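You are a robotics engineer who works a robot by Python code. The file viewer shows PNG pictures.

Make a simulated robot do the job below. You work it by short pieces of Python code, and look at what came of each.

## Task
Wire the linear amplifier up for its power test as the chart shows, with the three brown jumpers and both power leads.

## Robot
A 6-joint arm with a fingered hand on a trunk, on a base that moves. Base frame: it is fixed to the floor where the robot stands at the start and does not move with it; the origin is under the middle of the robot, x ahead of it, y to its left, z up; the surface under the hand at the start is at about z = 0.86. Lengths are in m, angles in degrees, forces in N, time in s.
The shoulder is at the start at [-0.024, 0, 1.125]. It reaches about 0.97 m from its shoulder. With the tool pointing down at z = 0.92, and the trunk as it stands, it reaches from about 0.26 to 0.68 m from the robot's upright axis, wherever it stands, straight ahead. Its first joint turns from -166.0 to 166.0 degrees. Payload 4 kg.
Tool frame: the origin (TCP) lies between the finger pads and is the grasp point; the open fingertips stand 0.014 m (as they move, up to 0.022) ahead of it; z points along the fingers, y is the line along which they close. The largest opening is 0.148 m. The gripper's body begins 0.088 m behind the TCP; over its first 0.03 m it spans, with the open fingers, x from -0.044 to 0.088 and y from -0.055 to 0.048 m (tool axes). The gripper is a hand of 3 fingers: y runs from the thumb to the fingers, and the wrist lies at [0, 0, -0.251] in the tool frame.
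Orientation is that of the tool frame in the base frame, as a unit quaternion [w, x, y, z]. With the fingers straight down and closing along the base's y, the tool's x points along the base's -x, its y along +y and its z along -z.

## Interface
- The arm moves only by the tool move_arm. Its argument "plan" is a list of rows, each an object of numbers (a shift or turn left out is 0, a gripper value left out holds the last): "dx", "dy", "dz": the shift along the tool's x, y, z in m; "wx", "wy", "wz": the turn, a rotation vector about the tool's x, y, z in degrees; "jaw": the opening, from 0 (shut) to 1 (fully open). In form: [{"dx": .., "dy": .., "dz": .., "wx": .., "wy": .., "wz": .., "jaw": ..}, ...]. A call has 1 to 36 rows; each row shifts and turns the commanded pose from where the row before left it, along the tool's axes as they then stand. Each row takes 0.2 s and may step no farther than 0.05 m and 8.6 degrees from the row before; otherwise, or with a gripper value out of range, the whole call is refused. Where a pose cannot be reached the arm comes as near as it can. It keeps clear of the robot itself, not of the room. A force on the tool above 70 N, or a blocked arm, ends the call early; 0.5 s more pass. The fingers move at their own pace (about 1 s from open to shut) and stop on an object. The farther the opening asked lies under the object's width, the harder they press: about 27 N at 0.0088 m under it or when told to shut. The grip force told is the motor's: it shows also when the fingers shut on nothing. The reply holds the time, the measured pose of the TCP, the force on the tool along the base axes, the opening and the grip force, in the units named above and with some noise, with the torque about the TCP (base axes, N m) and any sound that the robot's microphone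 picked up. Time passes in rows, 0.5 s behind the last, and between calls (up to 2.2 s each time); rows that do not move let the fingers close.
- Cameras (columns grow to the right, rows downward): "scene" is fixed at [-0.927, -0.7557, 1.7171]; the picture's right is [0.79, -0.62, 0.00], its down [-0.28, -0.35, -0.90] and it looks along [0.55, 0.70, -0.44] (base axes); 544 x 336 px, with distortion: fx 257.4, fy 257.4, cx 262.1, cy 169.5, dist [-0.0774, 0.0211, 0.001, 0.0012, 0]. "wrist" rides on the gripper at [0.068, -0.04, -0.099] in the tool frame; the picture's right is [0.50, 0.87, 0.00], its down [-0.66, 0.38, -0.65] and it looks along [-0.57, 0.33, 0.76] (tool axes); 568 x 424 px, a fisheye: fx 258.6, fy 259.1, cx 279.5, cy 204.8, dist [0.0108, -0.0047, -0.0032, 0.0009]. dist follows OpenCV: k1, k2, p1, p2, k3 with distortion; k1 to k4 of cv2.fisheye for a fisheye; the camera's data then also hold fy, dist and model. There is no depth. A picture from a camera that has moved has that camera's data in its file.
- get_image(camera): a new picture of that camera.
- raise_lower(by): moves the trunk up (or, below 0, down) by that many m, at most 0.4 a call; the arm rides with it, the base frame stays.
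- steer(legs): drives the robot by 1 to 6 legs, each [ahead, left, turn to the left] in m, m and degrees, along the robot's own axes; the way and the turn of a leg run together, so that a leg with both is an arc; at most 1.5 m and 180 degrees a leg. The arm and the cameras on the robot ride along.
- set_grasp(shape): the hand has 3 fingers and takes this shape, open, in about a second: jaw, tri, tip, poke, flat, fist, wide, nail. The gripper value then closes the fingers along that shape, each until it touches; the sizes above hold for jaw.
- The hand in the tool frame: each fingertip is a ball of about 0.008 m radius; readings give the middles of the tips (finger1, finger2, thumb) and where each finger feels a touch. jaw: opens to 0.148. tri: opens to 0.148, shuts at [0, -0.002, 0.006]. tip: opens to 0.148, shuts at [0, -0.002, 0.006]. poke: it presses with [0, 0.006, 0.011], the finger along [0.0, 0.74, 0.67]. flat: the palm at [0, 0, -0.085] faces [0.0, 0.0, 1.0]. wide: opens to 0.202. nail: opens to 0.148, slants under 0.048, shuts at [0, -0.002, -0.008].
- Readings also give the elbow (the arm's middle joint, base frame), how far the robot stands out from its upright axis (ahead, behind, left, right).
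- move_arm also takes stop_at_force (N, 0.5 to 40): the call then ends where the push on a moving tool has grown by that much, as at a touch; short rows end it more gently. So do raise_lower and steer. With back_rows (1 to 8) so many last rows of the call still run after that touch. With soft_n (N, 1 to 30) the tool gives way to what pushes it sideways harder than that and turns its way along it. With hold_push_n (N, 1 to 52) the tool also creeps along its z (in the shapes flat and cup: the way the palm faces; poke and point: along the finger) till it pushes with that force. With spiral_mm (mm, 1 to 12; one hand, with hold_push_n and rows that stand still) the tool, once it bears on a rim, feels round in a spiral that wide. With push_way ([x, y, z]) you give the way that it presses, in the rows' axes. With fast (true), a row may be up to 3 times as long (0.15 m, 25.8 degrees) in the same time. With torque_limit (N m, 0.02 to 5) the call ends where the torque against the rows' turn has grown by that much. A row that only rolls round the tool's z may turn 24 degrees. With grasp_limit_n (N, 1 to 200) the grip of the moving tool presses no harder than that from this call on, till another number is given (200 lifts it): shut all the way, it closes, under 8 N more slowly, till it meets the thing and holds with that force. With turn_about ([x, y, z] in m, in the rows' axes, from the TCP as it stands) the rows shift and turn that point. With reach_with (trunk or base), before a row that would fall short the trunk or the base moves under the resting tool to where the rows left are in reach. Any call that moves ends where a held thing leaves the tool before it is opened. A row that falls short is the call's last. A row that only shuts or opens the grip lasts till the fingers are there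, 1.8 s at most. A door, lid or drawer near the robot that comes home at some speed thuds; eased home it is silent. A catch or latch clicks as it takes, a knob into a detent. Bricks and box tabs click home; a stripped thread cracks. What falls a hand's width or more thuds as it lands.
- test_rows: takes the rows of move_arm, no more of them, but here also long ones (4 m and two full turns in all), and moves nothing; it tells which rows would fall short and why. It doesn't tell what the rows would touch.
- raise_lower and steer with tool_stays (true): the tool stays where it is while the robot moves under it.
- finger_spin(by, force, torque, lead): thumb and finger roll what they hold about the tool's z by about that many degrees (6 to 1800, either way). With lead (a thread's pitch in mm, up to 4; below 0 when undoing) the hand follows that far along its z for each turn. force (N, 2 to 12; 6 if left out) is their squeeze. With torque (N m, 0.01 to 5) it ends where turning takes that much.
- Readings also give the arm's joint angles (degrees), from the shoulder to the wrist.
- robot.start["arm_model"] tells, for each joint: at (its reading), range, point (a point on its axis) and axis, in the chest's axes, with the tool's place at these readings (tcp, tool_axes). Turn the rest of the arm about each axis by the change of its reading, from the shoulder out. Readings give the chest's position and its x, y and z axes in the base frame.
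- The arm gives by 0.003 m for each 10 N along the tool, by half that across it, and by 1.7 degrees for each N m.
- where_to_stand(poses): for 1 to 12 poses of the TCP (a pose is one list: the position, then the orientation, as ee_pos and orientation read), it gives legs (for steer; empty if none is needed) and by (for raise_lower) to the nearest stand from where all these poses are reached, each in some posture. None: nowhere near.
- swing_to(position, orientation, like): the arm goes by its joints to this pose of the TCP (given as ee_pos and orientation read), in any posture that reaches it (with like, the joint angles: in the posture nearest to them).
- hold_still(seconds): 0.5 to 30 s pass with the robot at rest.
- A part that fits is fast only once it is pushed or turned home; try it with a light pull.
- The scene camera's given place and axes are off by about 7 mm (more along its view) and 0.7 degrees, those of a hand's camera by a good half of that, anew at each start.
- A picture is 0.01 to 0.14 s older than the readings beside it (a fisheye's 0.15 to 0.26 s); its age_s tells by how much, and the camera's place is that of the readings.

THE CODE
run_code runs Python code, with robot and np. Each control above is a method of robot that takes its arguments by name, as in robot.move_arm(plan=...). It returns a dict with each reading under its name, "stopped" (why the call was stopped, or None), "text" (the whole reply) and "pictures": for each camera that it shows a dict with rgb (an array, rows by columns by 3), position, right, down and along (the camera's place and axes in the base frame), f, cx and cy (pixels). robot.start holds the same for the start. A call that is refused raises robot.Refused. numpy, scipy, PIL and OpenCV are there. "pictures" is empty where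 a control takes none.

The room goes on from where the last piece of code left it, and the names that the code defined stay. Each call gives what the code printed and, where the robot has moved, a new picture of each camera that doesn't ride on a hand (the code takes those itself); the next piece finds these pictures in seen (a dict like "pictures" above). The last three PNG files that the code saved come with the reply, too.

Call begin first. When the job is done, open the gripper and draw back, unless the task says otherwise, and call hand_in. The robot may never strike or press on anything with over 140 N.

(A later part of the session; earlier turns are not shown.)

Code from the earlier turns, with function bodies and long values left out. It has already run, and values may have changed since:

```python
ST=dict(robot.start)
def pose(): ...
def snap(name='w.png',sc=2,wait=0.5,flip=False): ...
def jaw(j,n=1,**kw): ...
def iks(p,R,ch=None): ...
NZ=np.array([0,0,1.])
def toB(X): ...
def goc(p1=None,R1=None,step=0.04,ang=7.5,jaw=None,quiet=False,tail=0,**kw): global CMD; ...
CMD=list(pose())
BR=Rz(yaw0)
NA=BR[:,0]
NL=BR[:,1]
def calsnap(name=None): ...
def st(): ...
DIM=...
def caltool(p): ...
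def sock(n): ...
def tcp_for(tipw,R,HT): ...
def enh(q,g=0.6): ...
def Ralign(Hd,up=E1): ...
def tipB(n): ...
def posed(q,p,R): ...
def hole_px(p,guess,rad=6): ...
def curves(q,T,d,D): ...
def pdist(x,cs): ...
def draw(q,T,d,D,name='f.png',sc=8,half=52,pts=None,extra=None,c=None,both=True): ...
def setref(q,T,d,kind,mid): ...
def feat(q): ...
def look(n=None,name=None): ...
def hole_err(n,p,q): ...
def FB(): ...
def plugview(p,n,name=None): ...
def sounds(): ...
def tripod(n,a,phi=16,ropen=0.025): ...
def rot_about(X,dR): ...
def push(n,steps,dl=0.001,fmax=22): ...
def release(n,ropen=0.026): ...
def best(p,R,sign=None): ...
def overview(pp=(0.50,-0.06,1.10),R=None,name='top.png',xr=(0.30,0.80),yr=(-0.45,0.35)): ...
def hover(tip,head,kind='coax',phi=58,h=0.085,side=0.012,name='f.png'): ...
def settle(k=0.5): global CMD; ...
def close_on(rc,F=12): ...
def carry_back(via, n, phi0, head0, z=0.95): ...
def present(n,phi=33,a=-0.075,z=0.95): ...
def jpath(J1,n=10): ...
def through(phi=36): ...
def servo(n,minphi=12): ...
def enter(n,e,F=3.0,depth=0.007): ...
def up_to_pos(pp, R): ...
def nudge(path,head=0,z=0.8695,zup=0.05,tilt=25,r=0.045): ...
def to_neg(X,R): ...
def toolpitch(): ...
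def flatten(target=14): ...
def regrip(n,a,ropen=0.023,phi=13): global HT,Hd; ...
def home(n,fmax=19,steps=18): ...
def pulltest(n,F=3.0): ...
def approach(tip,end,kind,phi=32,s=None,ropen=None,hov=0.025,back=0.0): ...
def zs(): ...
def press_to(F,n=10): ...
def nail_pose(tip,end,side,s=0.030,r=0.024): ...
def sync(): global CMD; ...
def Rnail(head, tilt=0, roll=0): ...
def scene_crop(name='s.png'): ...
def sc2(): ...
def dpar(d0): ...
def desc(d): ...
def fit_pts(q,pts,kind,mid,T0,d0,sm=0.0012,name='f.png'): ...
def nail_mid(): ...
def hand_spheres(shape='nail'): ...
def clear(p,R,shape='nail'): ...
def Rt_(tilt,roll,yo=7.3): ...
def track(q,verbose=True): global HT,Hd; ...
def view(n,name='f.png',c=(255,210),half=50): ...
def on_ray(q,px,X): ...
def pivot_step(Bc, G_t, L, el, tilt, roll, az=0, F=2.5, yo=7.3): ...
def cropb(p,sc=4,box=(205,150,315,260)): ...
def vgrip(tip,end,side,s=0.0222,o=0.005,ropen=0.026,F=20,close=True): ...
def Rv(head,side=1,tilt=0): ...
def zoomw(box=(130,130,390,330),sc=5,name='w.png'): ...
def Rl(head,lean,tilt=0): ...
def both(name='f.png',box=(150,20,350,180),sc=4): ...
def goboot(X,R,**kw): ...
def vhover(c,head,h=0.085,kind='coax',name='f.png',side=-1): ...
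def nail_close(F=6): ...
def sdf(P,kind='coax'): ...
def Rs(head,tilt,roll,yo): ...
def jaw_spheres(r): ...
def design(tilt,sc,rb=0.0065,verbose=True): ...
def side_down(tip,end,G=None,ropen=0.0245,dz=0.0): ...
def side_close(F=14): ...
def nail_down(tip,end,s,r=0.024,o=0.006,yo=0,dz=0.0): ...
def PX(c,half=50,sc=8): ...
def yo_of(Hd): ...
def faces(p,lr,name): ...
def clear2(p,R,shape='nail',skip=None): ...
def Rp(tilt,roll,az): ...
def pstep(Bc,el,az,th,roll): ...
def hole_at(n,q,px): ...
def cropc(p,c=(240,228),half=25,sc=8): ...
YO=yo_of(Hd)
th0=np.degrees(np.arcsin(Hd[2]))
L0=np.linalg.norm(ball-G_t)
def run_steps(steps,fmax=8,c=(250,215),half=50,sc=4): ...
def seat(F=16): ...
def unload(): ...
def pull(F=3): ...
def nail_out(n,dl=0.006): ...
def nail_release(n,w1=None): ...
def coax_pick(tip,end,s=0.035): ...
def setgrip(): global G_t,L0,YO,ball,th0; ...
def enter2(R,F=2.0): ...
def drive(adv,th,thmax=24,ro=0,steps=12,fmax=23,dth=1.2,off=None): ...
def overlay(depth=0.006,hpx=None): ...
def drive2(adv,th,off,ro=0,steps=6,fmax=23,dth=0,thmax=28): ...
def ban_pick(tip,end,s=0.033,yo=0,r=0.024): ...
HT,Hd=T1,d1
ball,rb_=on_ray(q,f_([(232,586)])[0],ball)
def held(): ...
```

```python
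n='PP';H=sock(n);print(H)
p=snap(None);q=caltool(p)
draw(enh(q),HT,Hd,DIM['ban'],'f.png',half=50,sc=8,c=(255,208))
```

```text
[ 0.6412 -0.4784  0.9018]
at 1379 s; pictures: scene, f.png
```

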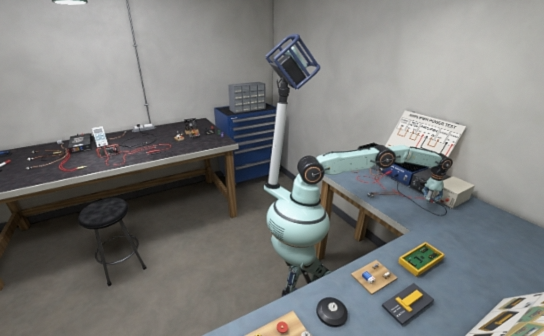

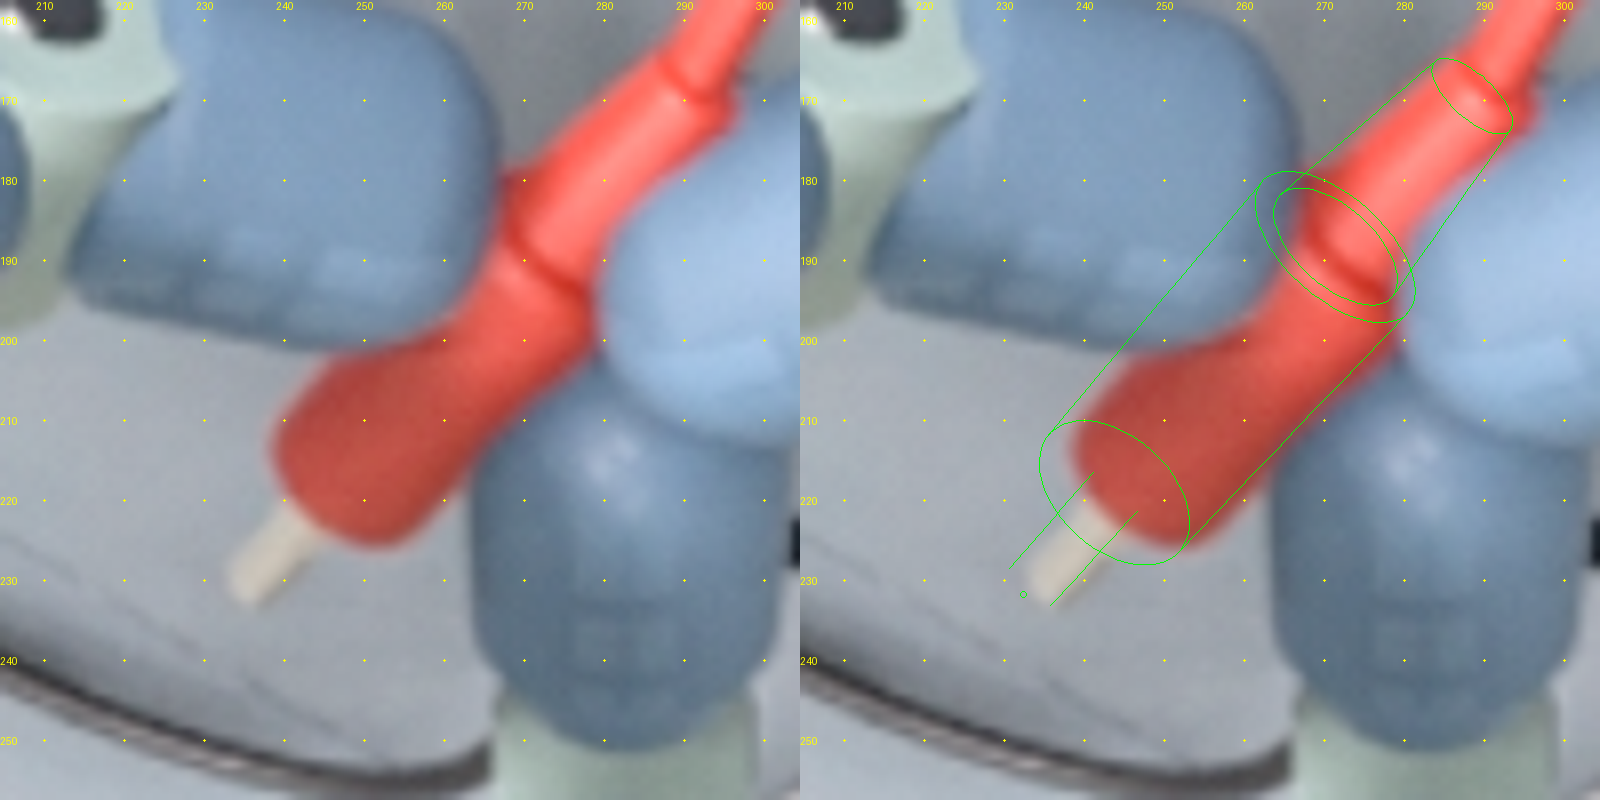

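```python
f_=PX((255,208),50,8)
pts={'tip':f_([(243,592)]),'pin':f_([(255,535),(298,565)]),'bar':f_([(292,400),(320,368),(460,480),(510,420),(570,370)]),'front':f_([(270,450),(295,508),(375,549),(425,525)]),'boot':f_([(570,125),(625,77)]),'endc':f_([(695,85)])}
mid=np.array([0,-0.0053,-0.0068])
HT,Hd=fit_pts(q,pts,'ban',mid,HT,Hd,sm=0.0004,name='g.png');setgrip();print(YO,th0,L0)
for ro in (5,0,-5,-10,-15):
    for (el,az,th,adv) in [(15,5,th0,-0.014),(15,5,th0,-0.001),(6,2,12,0.0036),(0,0,24,0.006),(0,0,31,0.016)]:
        P,R=pstep(H+adv*NA,el,az,th,ro);c=[k for k in iks(P,R) if k[0][5]>0];print(ro,el,round(th),clear2(P,R,skip=n),c[:1])
```

```text
tip [-34.8  -8.6  -6.6] d [-0.995 -0.104  0.006] theta(from tip plane) 0.3 azim -174.0 pinch s=34.9 off [ 0.  -0.3 -0. ] res [ 1.1 -1.7  0.1 -0.7  0.   0.2 -0.3 -1.1  0.5  1.7  2.   1.4 -2.6  0.1  0.   0.2 -0.6  0.1 -0.9 -0. ]
5.9602386827136185 0.32470121886979975 0.03300766515678501
5 15 0 {'panel': 20.8, 'table': 20.8} []
5 15 0 {'panel': 7.8, 'table': 20.8} []
5 6 12 {'panel': 3.7, 'table': 24.7} []
5 0 24 {'panel': 4.5, 'table': 25.4} [(array([  41.,   70.,    0.,   31.,   25.,   57., -136.]), 29.0)]
5 0 31 {'panel': 0.0, 'table': 22.4} [(array([  42.,   66.,    0.,   42.,   34.,   47., -144.]), 28.0)]
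0 15 0 {'panel': 20.2, 'table': 19.2, 'PM': 11.1} [(array([  40.,   75.,    0.,   19.,   14.,   68., -134.]), 17.0)]
0 15 0 {'panel': 7.2, 'table': 19.2, 'PM': 11.0} []
0 6 12 {'panel': 3.5, 'table': 23.1, 'PM': 11.6} []
0 0 24 {'panel': 4.5, 'table': 23.8} [(array([  40.,   66.,    0.,   39.,   21.,   50., -136.]), 36.0)]
0 0 31 {'panel': 0.0, 'table': 20.8} [(array([  41.,   63.,    0.,   47.,   31.,   40., -145.]), 27.0)]
-5 15 0 {'panel': 19.6, 'table': 17.7, 'PM': 9.3} [(array([  39.,   68.,    0.,   34.,   10.,   57., -132.]), 32.0)]
-5 15 0 {'panel': 6.6, 'table': 17.7, 'PM': 8.4} [(array([  38.,   75.,    0.,   19.,    9.,   65., -130.]), 17.0)]
-5 6 12 {'panel': 3.3, 'table': 21.6, 'PM': 9.4} [(array([  38.,   69.,    0.,   30.,   11.,   57., -130.]), 28.0)]
-5 0 24 {'panel': 4.5, 'table': 22.3, 'PM': 11.2} [(array([  39.,   63.,    0.,   44.,   16.,   44., -134.]), 38.0)]
-5 0 31 {'panel': 0.0, 'table': 19.3, 'PM': 11.4} [(array([  39.,   61.,    0.,   51.,   27.,   35., -143.]), 29.0)]
-10 15 0 {'panel': 18.9, 'table': 16.2, 'PM': 7.0} [(array([  37.,   64.,    0.,   41.,    5.,   50., -128.]), 39.0)]
-10 15 0 {'panel': 5.9, 'table': 16.2, 'PM': 6.0} [(array([  37.,   68.,    0.,   33.,    4.,   55., -127.]), 31.0)]
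-10 6 12 {'panel': 3.0, 'table': 20.1, 'PM': 7.4} [(array([  37.,   66.,    0.,   38.,    5.,   50., -126.]), 36.0)]
-10 0 24 {'panel': 4.5, 'table': 20.8, 'PM': 9.0} [(array([  37.,   61.,    0.,   49.,   11.,   39., -131.]), 41.0)]
-10 0 31 {'panel': 0.0, 'table': 17.8, 'PM': 9.6} [(array([  38.,   59.,    0.,   55.,   21.,   29., -141.]), 31.0)]
-15 15 0 {'panel': 18.1, 'table': 14.7, 'PM': 4.4} [(array([  36.,   62.,    0.,   47.,   -2.,   45., -122.]), 45.0)]
-15 15 0 {'panel': 5.1, 'table': 14.7, 'PM': 2.6} [(array([  35.,   65.,    0.,   40.,   -2.,   48., -122.]), 38.0)]
-15 6 12 {'panel': 2.7, 'table': 18.6, 'PM': 4.4} [(array([  35.,   63.,    0.,   44.,   -2.,   44., -122.]), 42.0)]
-15 0 24 {'panel': 4.5, 'table': 19.5, 'PM': 6.6} [(array([  36.,   59.,    0.,   53.,    3.,   34., -125.]), 47.0)]
-15 0 31 {'panel': 0.0, 'table': 16.5, 'PM': 7.0} [(array([  37.,   58.,    0.,   59.,   13.,   24., -135.]), 37.0)]
at 1379 s; pictures: g.png
```

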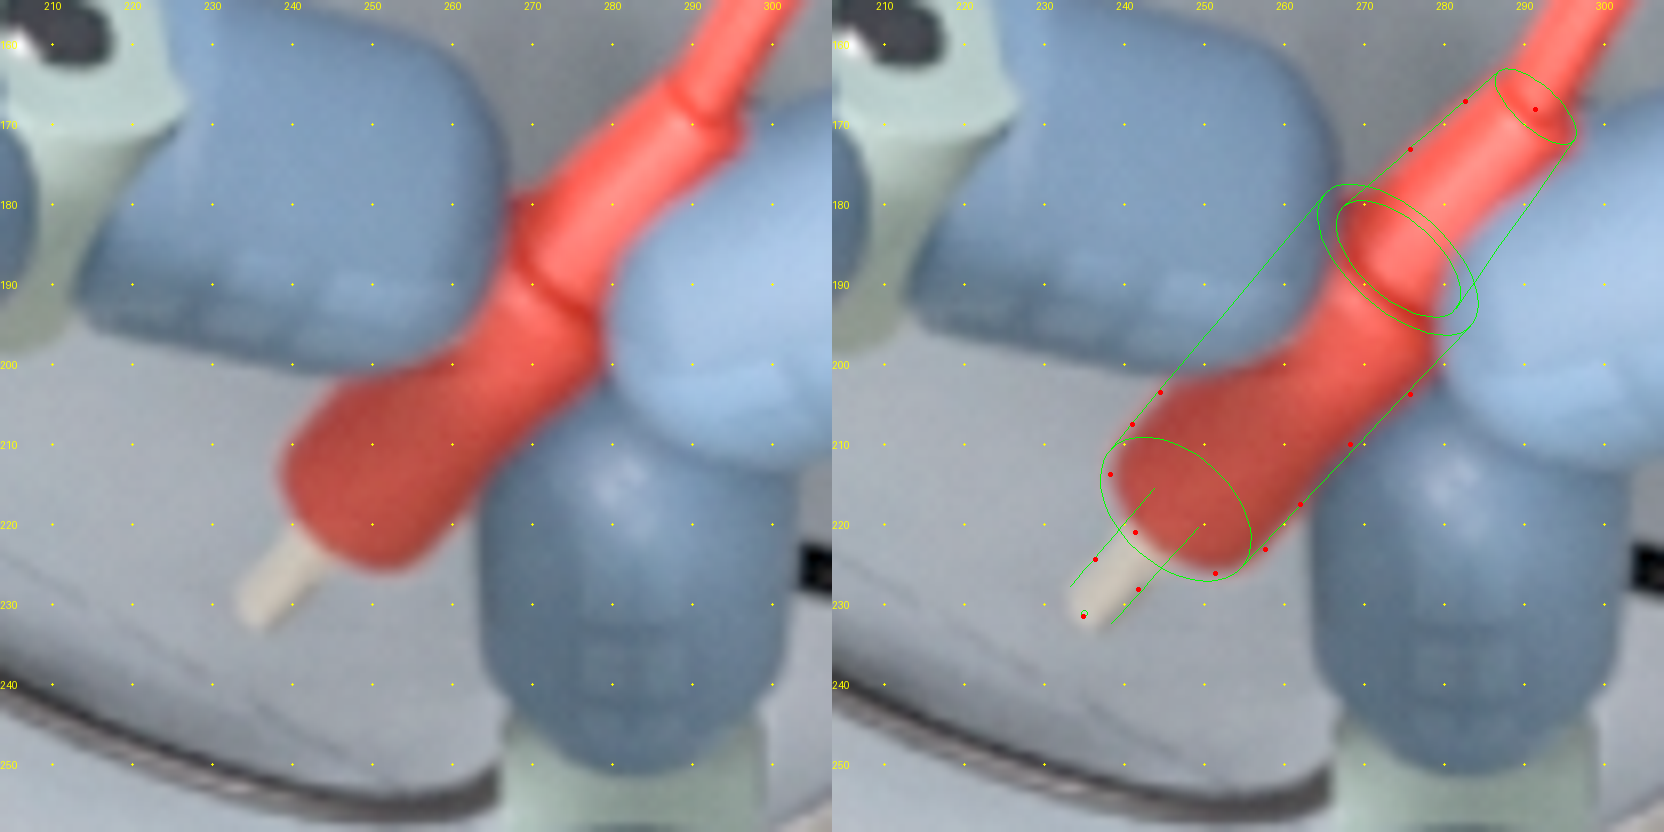

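```python
ro=-9
def swclear(p,R):
    S=hand_spheres('nail');S2=list(S)
    for k in range(3):
        a,b,c=S[5*k][0],S[5*k+1][0],S[5*k+2][0];d=S[5*k+3][0]
        S2+=[((a+b)/2,0.0085),(0.75*b+0.25*c,0.009),(0.25*b+0.75*c,0.0095),(0.7*c+0.3*d,0.0105)]
    W=np.array([p+R@c for c,r in S2]);rr=np.array([r for c,r in S2]);Wb=toB(W)
    lo=np.array([-0.008,-0.380,0.875]);hi=np.array([0,-0.358,0.893])
    return round(1000*np.min(np.linalg.norm(np.maximum(0,np.maximum(lo-Wb,Wb-hi)),axis=1)-rr),1)
for (el,az,th,adv) in [(15,5,th0,-0.014),(15,5,th0,-0.001),(6,2,12,0.0036),(0,0,24,0.006),(0,0,31,0.016)]:
    P,R=pstep(H+adv*NA,el,az,th,ro);print(el,round(th),swclear(P,R))
P,R=pstep(H-0.014*NA-0.002*NZ,14,5,th0,ro)
goc(np.array([0.53,-0.44,0.903]),Rnail(-70,12),quiet=True,step=0.008,ang=3,tail=1);st()
goc(np.array([0.51,-0.495,0.903]),Rnail(-60,16),quiet=True,step=0.008,ang=3,tail=1);st();print(ST['joint angles'])
goc(P-0.06*NA+[0,0,0.012],R,quiet=True,step=0.008,ang=3,tail=1);st();print(ST['joint angles'])
p=calsnap('w.png')
```

```text
15 0 20.6
15 0 7.9
6 12 7.4
0 24 10.7
0 31 10.3
w 0.0099 gf 5.9 r,z [ 7.7 10.7 15.6] [-9.  -9.9 -8.1] F [0.0, 0.3, 0.1] touch [[0.0027, 0.0004, -0.0082], [-0.0051, 0.0016, -0.0081], [-0.0009, -0.0112, -0.0076]] pos [0.5317, -0.439, 0.9034]  
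w 0.0099 gf 6.5 r,z [ 7.7 10.7 15.6] [-9.  -9.9 -8.1] F [0.1, 0.3, 0.1] touch [[0.0031, 0.0013, -0.0077], [-0.0045, 0.0015, -0.0079], [-0.0011, -0.0111, -0.0066]] pos [0.5104, -0.4952, 0.9044]  
[41.5, 54.0, 0.0, 59.5, -0.4, 45.6, -70.0]
w 0.01 gf 6.7 r,z [ 7.7 10.7 15.6] [-9.  -9.9 -8.1] F [-0.5, 0.3, -0.4] touch [[0.0029, 0.0013, -0.0084], [-0.0045, 0.0009, -0.0079], [-0.0011, -0.0097, -0.0074]] pos [0.5382, -0.4608, 0.8985]  
[39.7, 52.8, 0.0, 63.2, 7.5, 41.4, -133.4]
at 1388 s; pictures: scene, w.png
```

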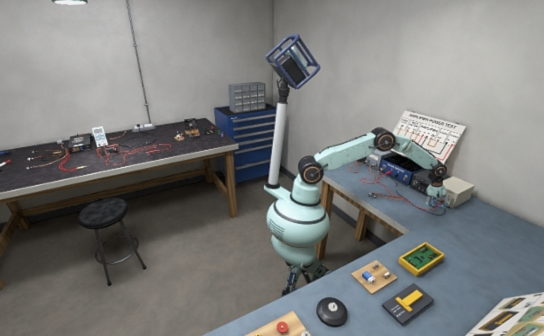

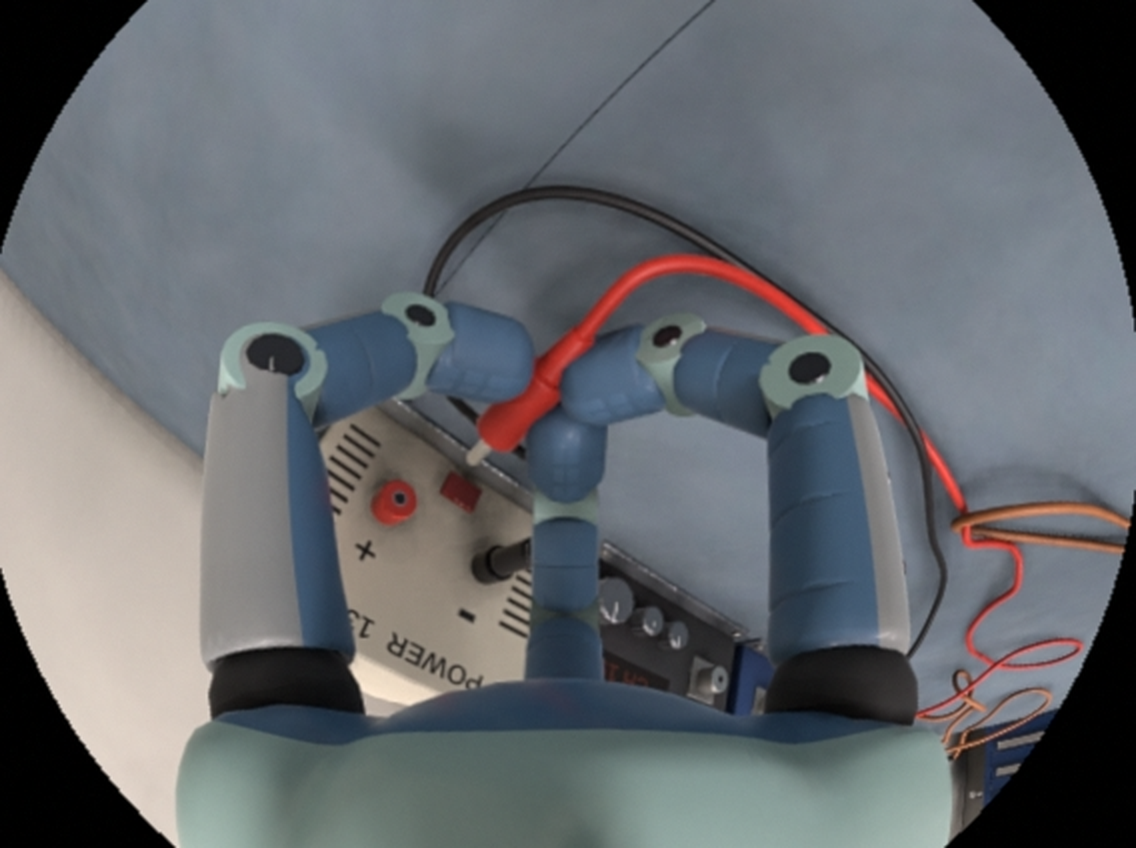

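```python
goc(P-0.025*NA+[0,0,0.006],R,quiet=True,step=0.006,ang=3,tail=1,stop_at_force=3);print(clear2(*pose(),skip=n))
goc(P,R,quiet=True,step=0.004,tail=1,stop_at_force=3);settle(0.5);st();print(clear2(*pose(),skip=n),ST['joint angles'])
p=snap(None);q=caltool(p);pp,R_=CMD
draw(enh(q),HT,Hd,DIM['ban'],'f.png',half=50,sc=8,c=(255,208),extra=[R_.T@(sock(n)-pp)])
```

```text
{'panel': 43.1, 'table': 24.0}
w 0.01 gf 6.2 r,z [ 7.  10.7 15.6] [-9.  -9.9 -8.1] F [-0.42, 0.4, -0.15] touch [[0.0035, 0.0011, -0.008], [-0.0058, 0.0013, -0.0073], [-0.001, -0.0108, -0.0066]] pos [0.5971, -0.4694, 0.886]  
{'panel': 18.6, 'table': 17.2, 'PM': 7.1} [37.2, 65.7, 0.0, 37.8, 4.9, 53.5, -128.2]
at 1393 s; pictures: scene, f.png
```

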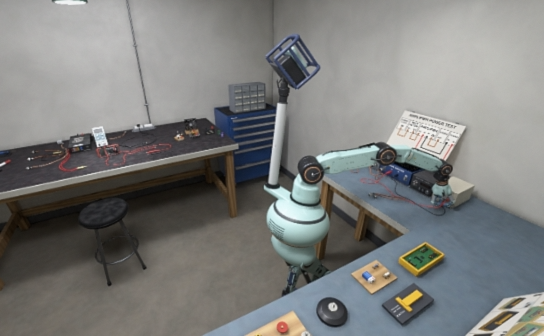

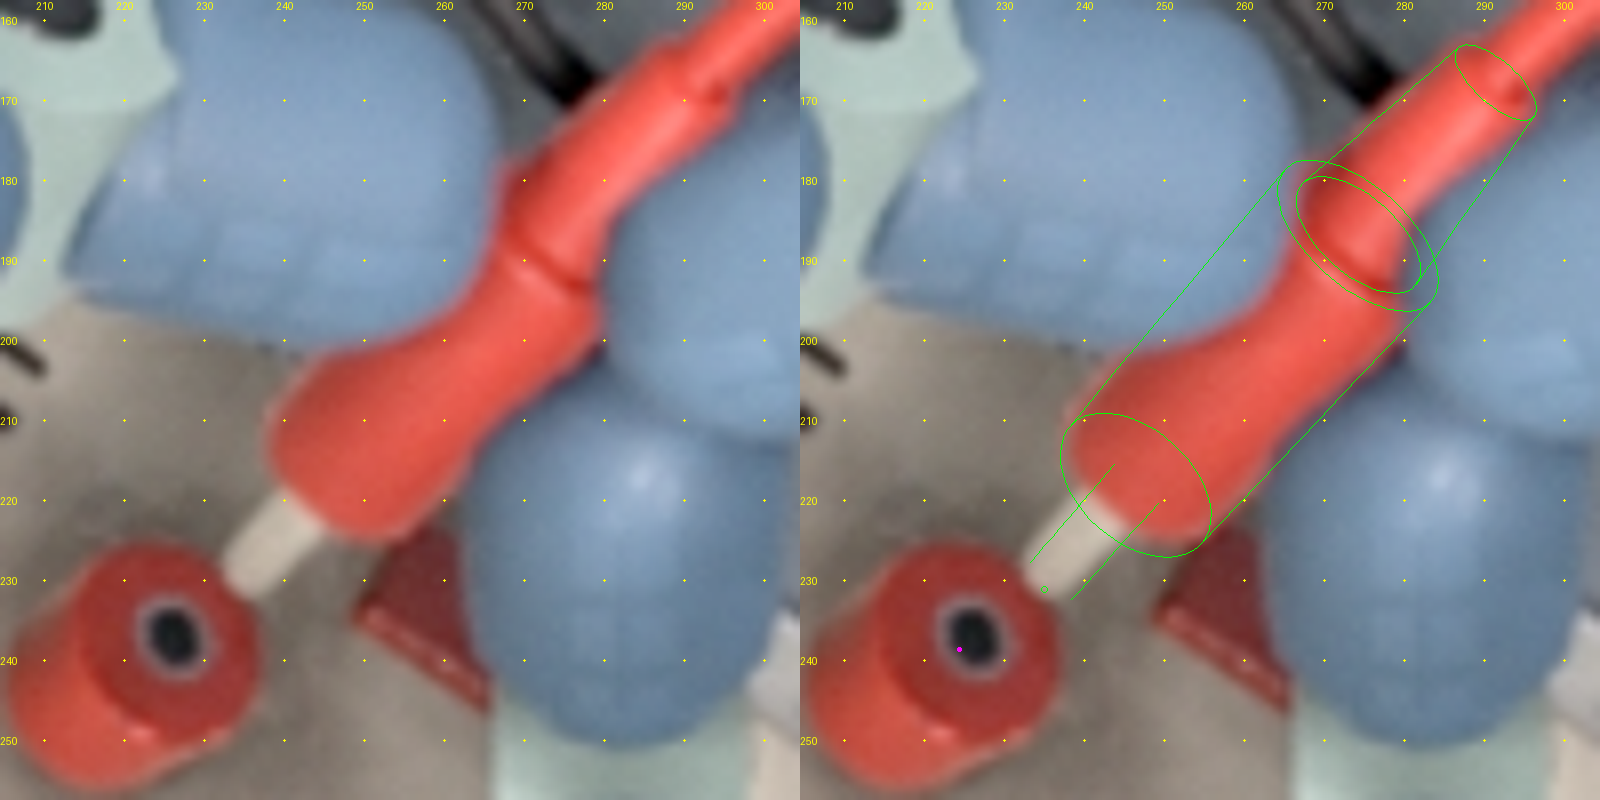

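```python
f_=PX((255,208),50,8)
H=hole_at(n,q,f_([(175,637)])[0]);print((H-sock(n))@BR*1000)
ball,rb_=on_ray(q,f_([(246,574)])[0],ball);print(ball,f_([(246,574)]))
goc(H-0.007*(R@rb_)-R@ball,R,quiet=True,step=0.002,ang=1,tail=1,stop_at_force=2);settle(0.4);st()
p=snap(None);q=caltool(p);pp,R_=CMD
draw(enh(q),HT,Hd,DIM['ban'],'f.png',half=18,sc=20,c=(236,228),extra=[R_.T@(H-pp)])
```

```text
[-0.      0.6414 -1.5947]
[-0.0332 -0.0091 -0.0067] [(235.25, 229.25)]
w 0.01 gf 6.1 r,z [ 7.  10.7 15.6] [-9.  -9.9 -8.1] F [-0.29, 0.29, -0.39] touch [[0.003, 0.0009, -0.0081], [-0.0049, 0.0028, -0.0079], [-0.001, -0.0104, -0.0071]] pos [0.6054, -0.4701, 0.8911]
at 1395 s; pictures: scene, f.png
```

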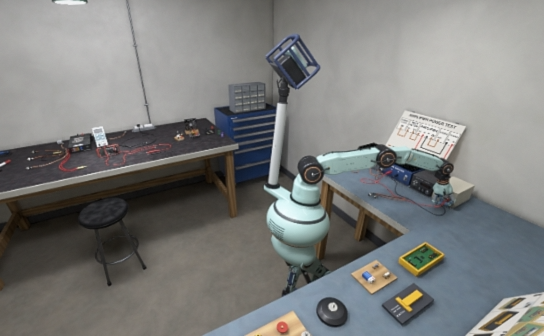

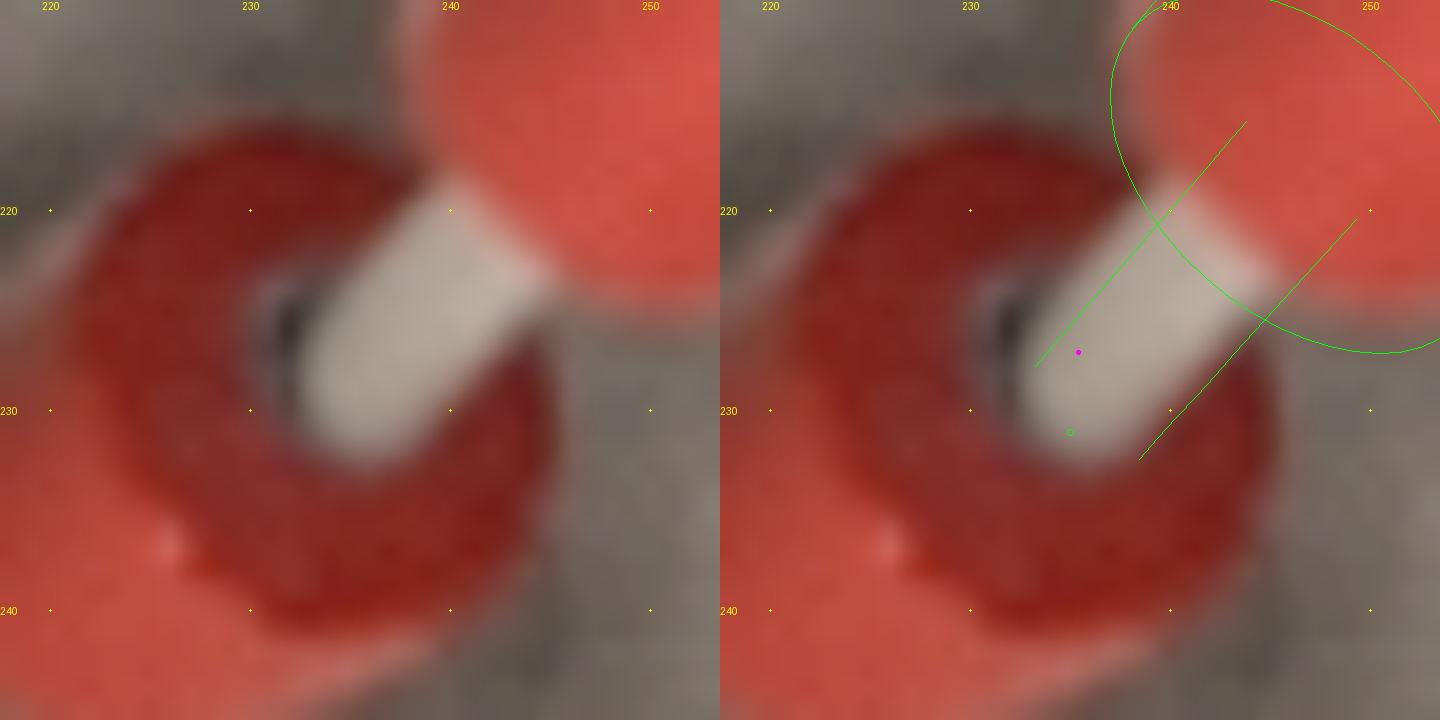

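```python
H0=H.copy();H=hole_at(n,q,(234.2,227.4));print((H-H0)@BR*1000)
ball,rb_=on_ray(q,(235.6,229.3),ball)
enter2(R)
p=snap(None);q=caltool(p);pp,R_=CMD
draw(enh(q),HT,Hd,DIM['ban'],'g.png',half=18,sc=20,c=(236,228),extra=[R_.T@(H-pp)])
```

```text
[ 0.     -0.5801  0.6106]
[-0.5  0.4  0.1] [ 0.2447  0.074  -0.1569]
t 1399.6 pos [0.6108, -0.4722, 0.8853] F [-1.3, 0.7, 0.6] w 0.0094 gf 8.9 J [36.7, 71.0, 0.0, 26.8, 4.4, 59.1, -127.1] stopped in row 4: the force on the tool changed by as much as was aske
   err mm [0. 0. 0.] deg [0. 0. 0.]
[-1.9  0.2 -0.4] [ 0.2102 -0.844   0.0573]
w 0.0094 gf 5.9 r,z [ 7.  10.7 15.6] [-9.  -9.9 -8.1] F [-1.86, 0.58, -0.44] touch [[0.0032, 0.0014, -0.0078], [-0.0056, 0.0018, -0.0077], [-0.0014, -0.0098, -0.0072]] pos [0.6108, -0.4721, 0.8853]  
{'panel': 4.6, 'table': 16.5, 'PM': 5.5} [36.7, 71.1, 0.0, 26.7, 4.4, 59.1, -127.1]
at 1401 s; pictures: scene, f.png, g.png
```

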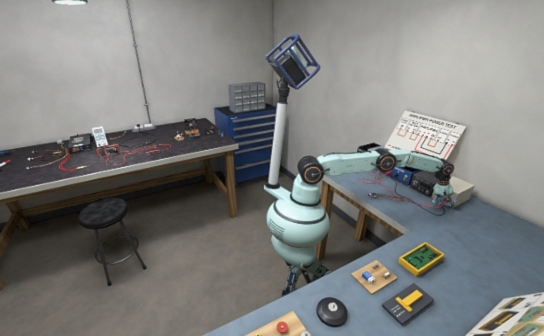

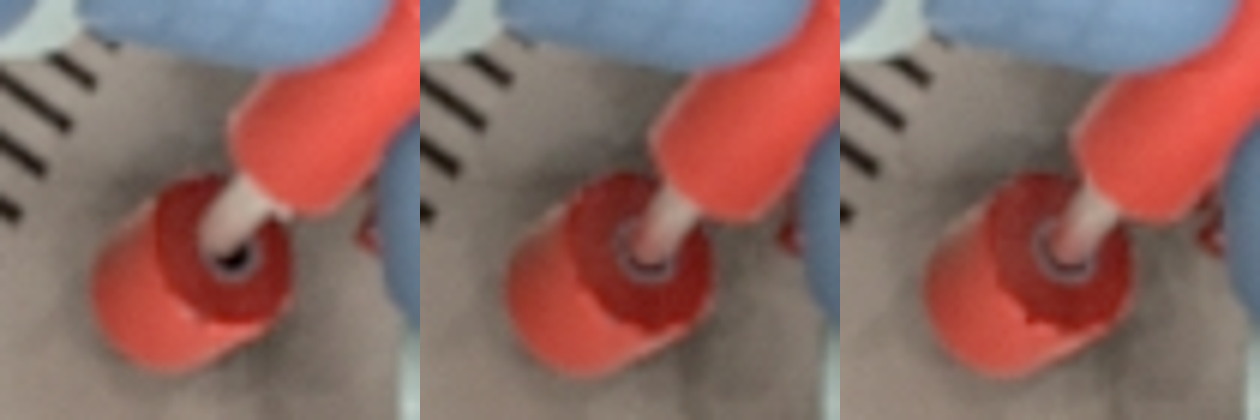

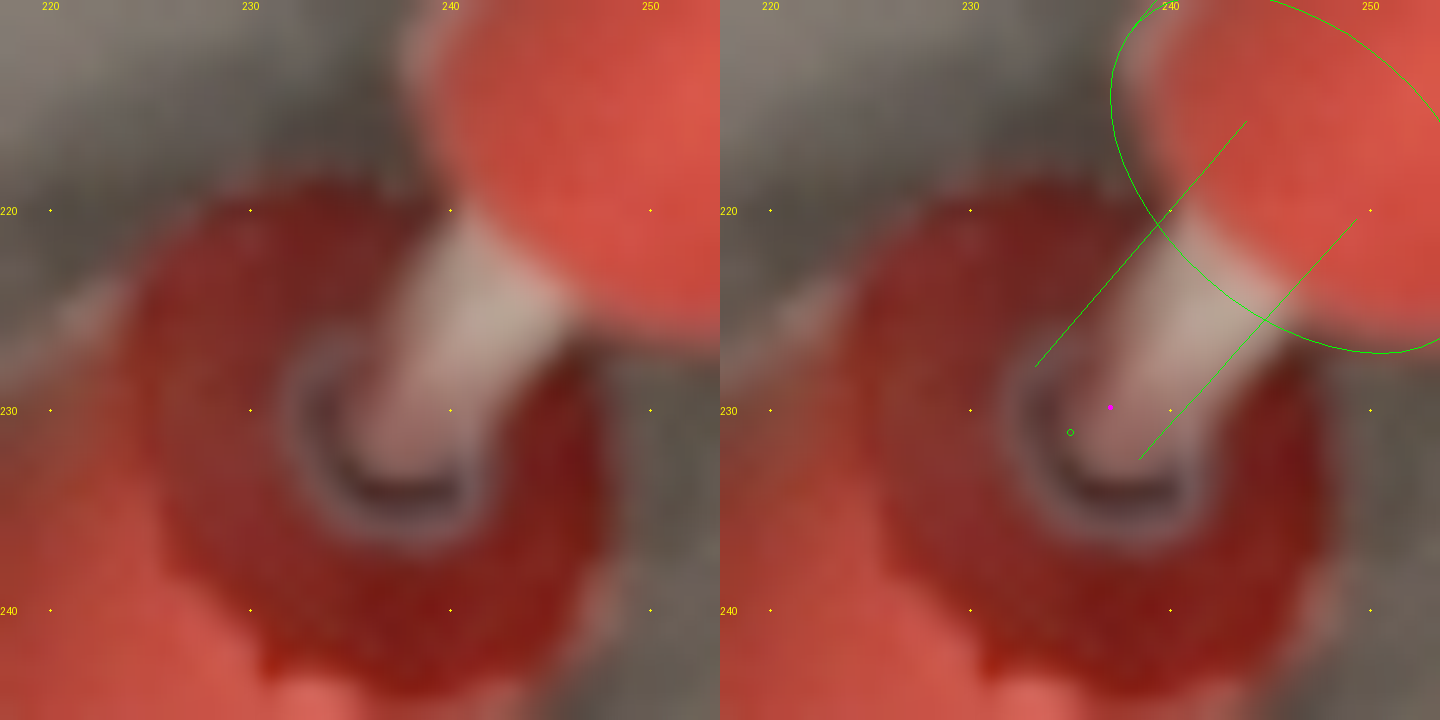

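```python
H=hole_at(n,q,(237.0,230.8))
run_steps([(12.5,4.5,1.5,ro,.0006),(11,4,3,ro,.0013),(8.5,3,7.5,ro,.0022),(6,2,12,ro,.003)],c=(245,220),half=35,sc=6,fmax=6);st()
```

```text
(12.5, 4.5, 2, 0.0006) [-3.4  0.6 -0.8] gf 9.1 w 0.0087 [] {'panel': 3.8, 'table': 18.2, 'PM': 5.5}
(11, 4, 3, 0.0013) [-2.9 -0.  -1. ] gf 8.8 w 0.0086 [] {'panel': 3.6, 'table': 19.0, 'PM': 6.4}
(8.5, 3, 8, 0.0022) [-2.6  0.7 -1.9] gf 9.0 w 0.0083 [] {'panel': 4.6, 'table': 19.6, 'PM': 7.1}
(6, 2, 12, 0.003) [-4.7 -0.6 -2.3] gf 8.9 w 0.0082 [] {'panel': 5.0, 'table': 20.1, 'PM': 8.1}
w 0.0082 gf 8.9 r,z [ 7.   9.3 15.6] [-9.  -8.7 -8.1] F [-4.69, 0.24, -2.29] touch [[0.0024, 0.0, -0.0059], [-0.0038, 0.0019, -0.0059], [0.0004, -0.0116, -0.007]] pos [0.6121, -0.4696, 0.8893]
at 1406 s; pictures: scene, f.png
```

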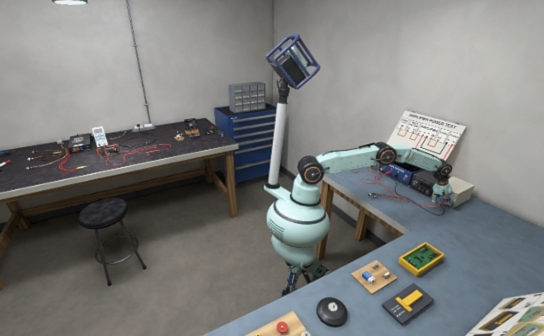

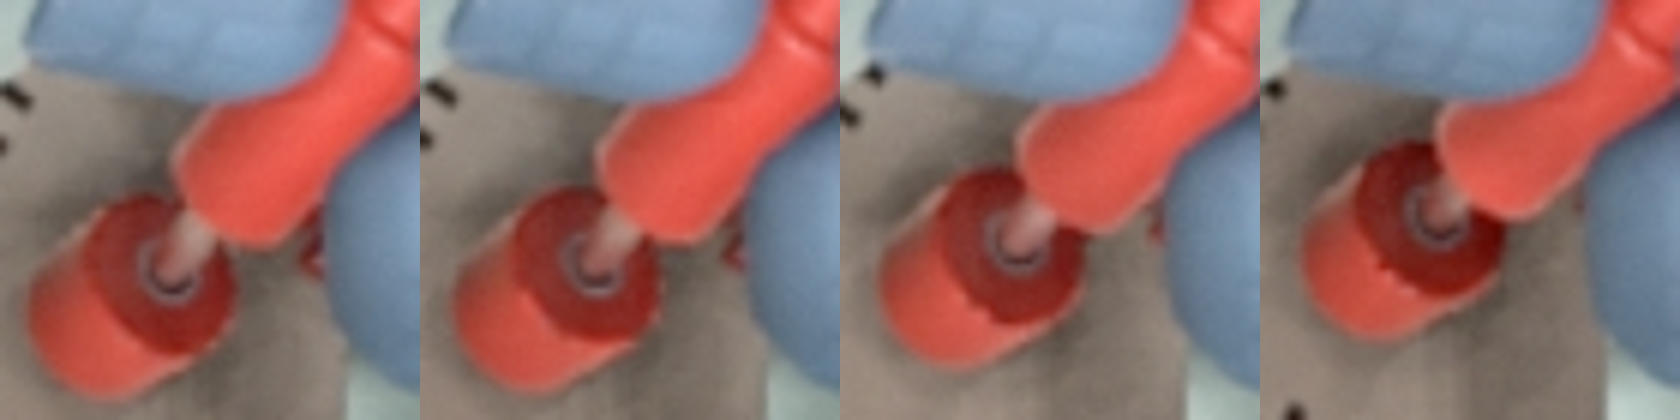

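```python
run_steps([(3.5,1,16.5,ro,.0036),(1.5,.5,20.5,ro,.0042),(0,0,24,ro,.005)],c=(245,215),half=35,sc=6,fmax=7)
q=overlay(0.004)
```

```text
(3.5, 1, 16, 0.0036) [-5.6 -0.6 -2.5] gf 9.3 w 0.0082 [] {'panel': 5.1, 'table': 20.7, 'PM': 8.7}
(1.5, 0.5, 20, 0.0042) [-3.3 -0.4 -2.1] gf 9.0 w 0.0082 [] {'panel': 5.9, 'table': 20.6, 'PM': 9.3}
(0, 0, 24, 0.005) [-4.7  0.4 -1.8] gf 8.6 w 0.0082 [] {'panel': 6.4, 'table': 20.6, 'PM': 9.8}
w 0.0082 gf 8.9 r,z [ 7.7  9.6 15.6] [-8.2 -8.4 -8.1] F [-4.33, 1.87, -1.86] touch [[0.0019, 0.0023, -0.0062], [-0.0035, 0.0036, -0.0052], [-0.0005, -0.0098, -0.0057]] pos [0.6159, -0.4707, 0.8922]
at 1410 s; pictures: scene, f.png
```

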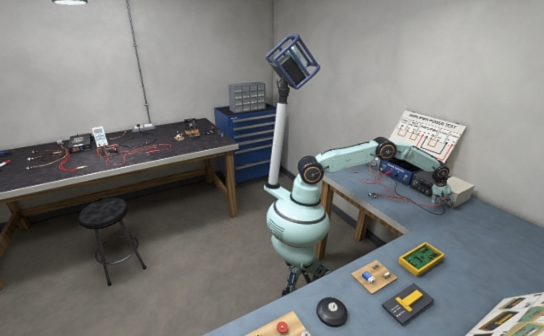

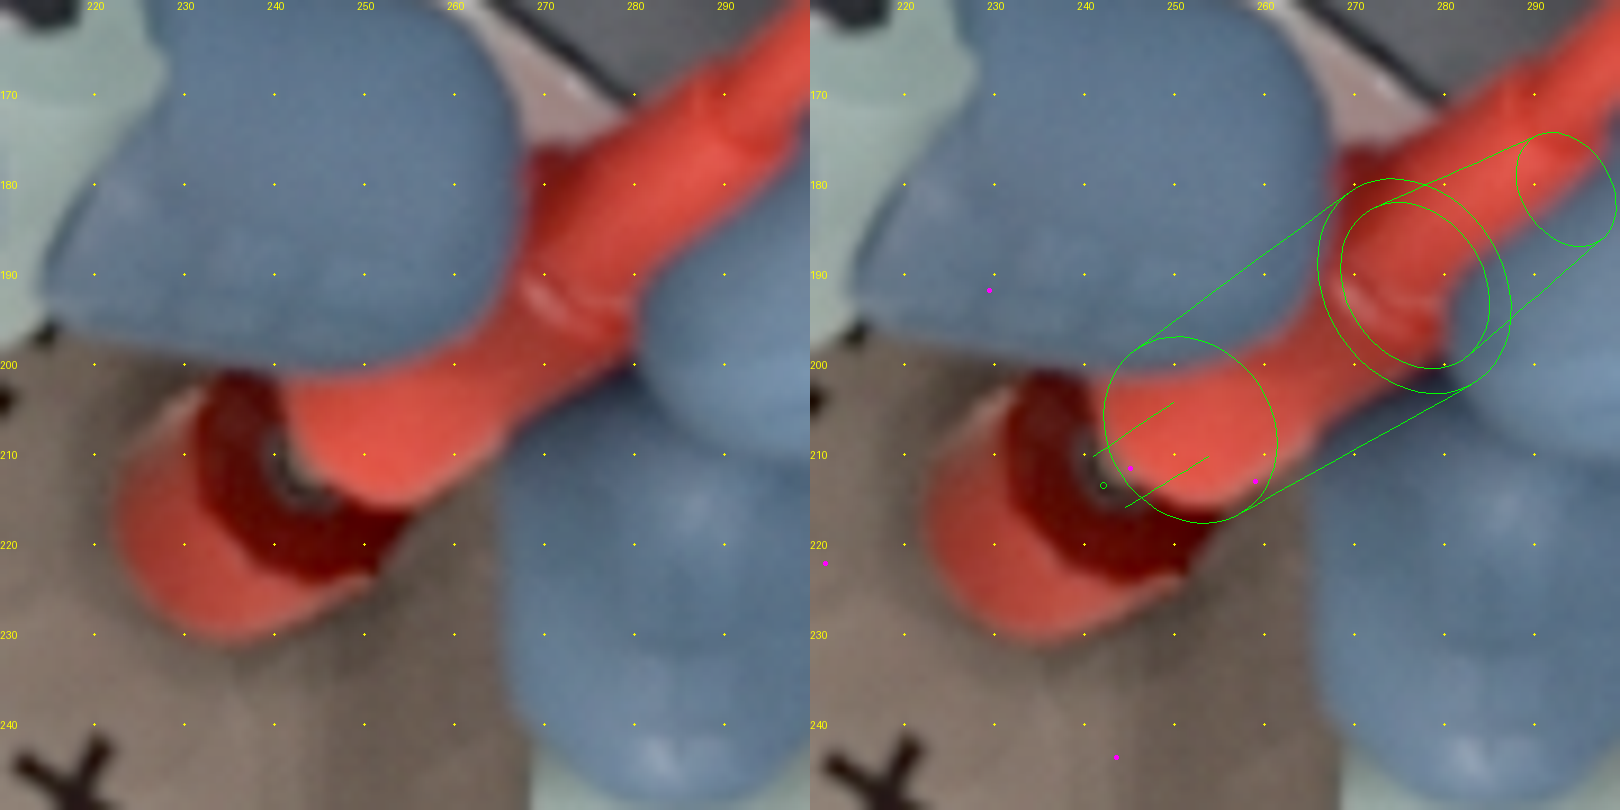

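```python
off=0.0006*NL
adv,th,sn=drive2(0.005,24,off,ro,steps=2,dth=1.5,thmax=31,fmax=9)
jaw(0.0,1,grasp_limit_n=16);st()
adv,th,sn=drive2(adv,th,off,ro,steps=6,dth=1.0,thmax=31,fmax=15);st();print(swclear(*pose()))
```

```text
0.006 25.5 [-4.6  0.5 -2.3] gf 8.9 w 0.0082 [] {'panel': 7.3, 'table': 19.5, 'PM': 9.6}
0.007 27.0 [-7.1 -0.4 -1.5] gf 8.3 w 0.0082 [] {'panel': 8.1, 'table': 19.0, 'PM': 9.7}
w 0.0077 gf 15.8 r,z [ 7.5  9.  14.7] [-9.6 -9.2 -7.9] F [-6.34, 1.22, -1.53] touch [[0.0015, 0.0028, -0.0064], [-0.0026, 0.0035, -0.0045], [-0.0019, -0.0102, -0.0038]] pos [0.6173, -0.4698, 0.8939]  
0.008 28.0 [-5.4 -1.5 -0.9] gf 16.2 w 0.0073 [] {'panel': 9.4, 'table': 18.8, 'PM': 10.1}
0.009 29.0 [-7.7 -0.5 -1.9] gf 16.7 w 0.0073 [] {'panel': 10.2, 'table': 18.6, 'PM': 10.6}
0.01 30.0 [-9.9 -0.7 -2.7] gf 16.0 w 0.0073 [] {'panel': 11.0, 'table': 18.2, 'PM': 11.1}
0.011 31 [-12.4  -1.1  -2.1] gf 16.3 w 0.0073 [] {'panel': 11.1, 'table': 17.2, 'PM': 11.4}
0.012 31 [-15.    0.1  -1.6] gf 16.2 w 0.0075 [] {'panel': 10.8, 'table': 17.3, 'PM': 10.9}
0.013 31 [-16.6  -0.3  -1.1] gf 16.6 w 0.0075 [] {'panel': 8.8, 'table': 19.5, 'PM': 10.5}
w 0.0075 gf 16.6 r,z [ 7.3  9.4 14.7] [-8.8 -9.8 -7.9] F [-16.4, 2.66, -1.11] touch [[0.0017, 0.0033, -0.0072], [-0.001, 0.0042, -0.0048], [-0.0015, -0.0101, -0.0052]] pos [0.6207, -0.4711, 0.8959]  
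w 0.0075 gf 16.6 r,z [ 7.3  9.4 14.7] [-8.8 -9.8 -7.9] F [-16.4, 2.66, -1.11] touch [[0.0017, 0.0033, -0.0072], [-0.001, 0.0042, -0.0048], [-0.0015, -0.0101, -0.0052]] pos [0.6207, -0.4711, 0.8959]  
13.2
at 1420 s; pictures: scene, f.png
```

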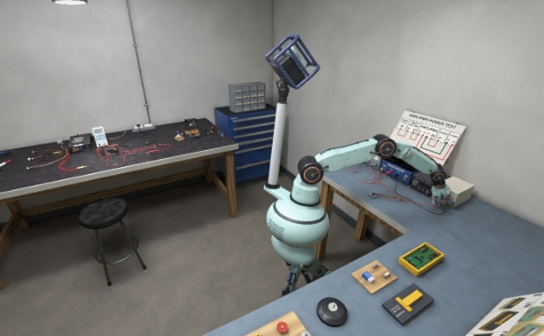

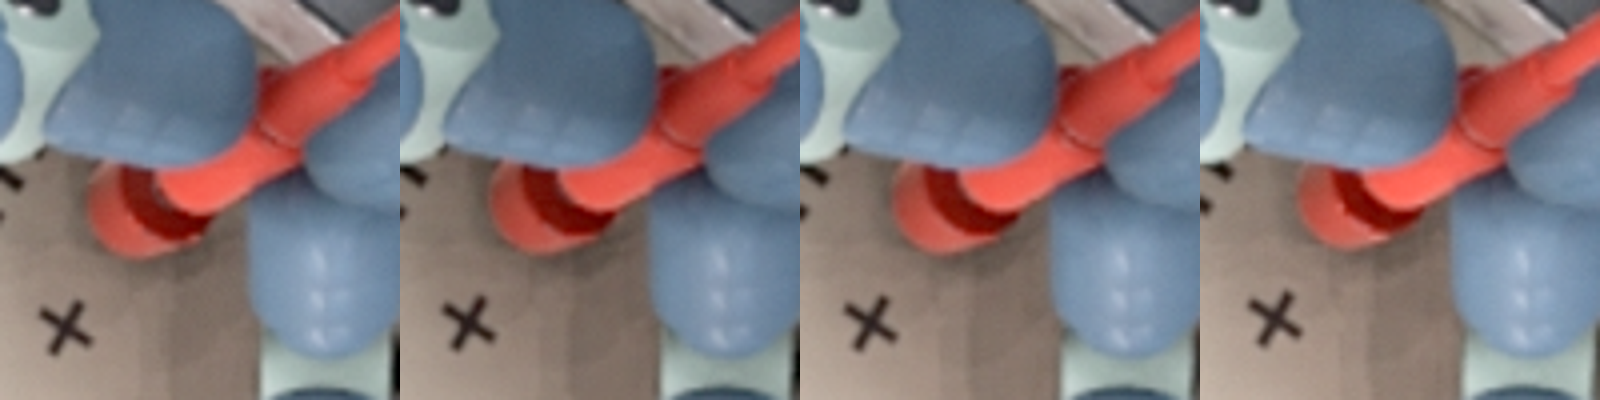

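```python
q=overlay(0.008);import shutil;shutil.copy('f.png','g.png')
jaw(0.0,1,grasp_limit_n=19)
adv,th,sn=drive2(adv,th,off,ro,steps=3,dth=0,thmax=31,fmax=21);st();print(swclear(*pose()))
```

```text
w 0.0075 gf 16.0 r,z [ 7.3  9.4 14.7] [-8.8 -9.8 -7.9] F [-16.54, 2.61, -1.8] touch [[0.0022, 0.0025, -0.0072], [-0.0002, 0.004, -0.0048], [-0.0015, -0.0096, -0.0047]] pos [0.6207, -0.4711, 0.8959]  
0.014 31 [-16.9  -1.1  -0.4] gf 18.8 w 0.0077 [] {'panel': 8.9, 'table': 19.4, 'PM': 11.3}
0.015 31 [-10.1  -0.    0.4] gf 19.0 w 0.0074 ['heard: snap'] {'panel': 6.1, 'table': 17.6, 'PM': 10.1}
0.016 31 [-12.9  -0.    0.2] gf 18.9 w 0.0074 [] {'panel': 5.9, 'table': 17.6, 'PM': 10.2}
w 0.0074 gf 18.9 r,z [ 7.3  8.2 14.7] [-8.8 -9.5 -7.9] F [-12.73, 2.28, 0.16] touch [[0.0025, 0.0032, -0.0056], [-0.0006, 0.0039, -0.0057], [-0.0015, -0.0101, -0.0042]] pos [0.6242, -0.472, 0.8941]  
9.9
at 1425 s; pictures: scene, g.png, f.png
```

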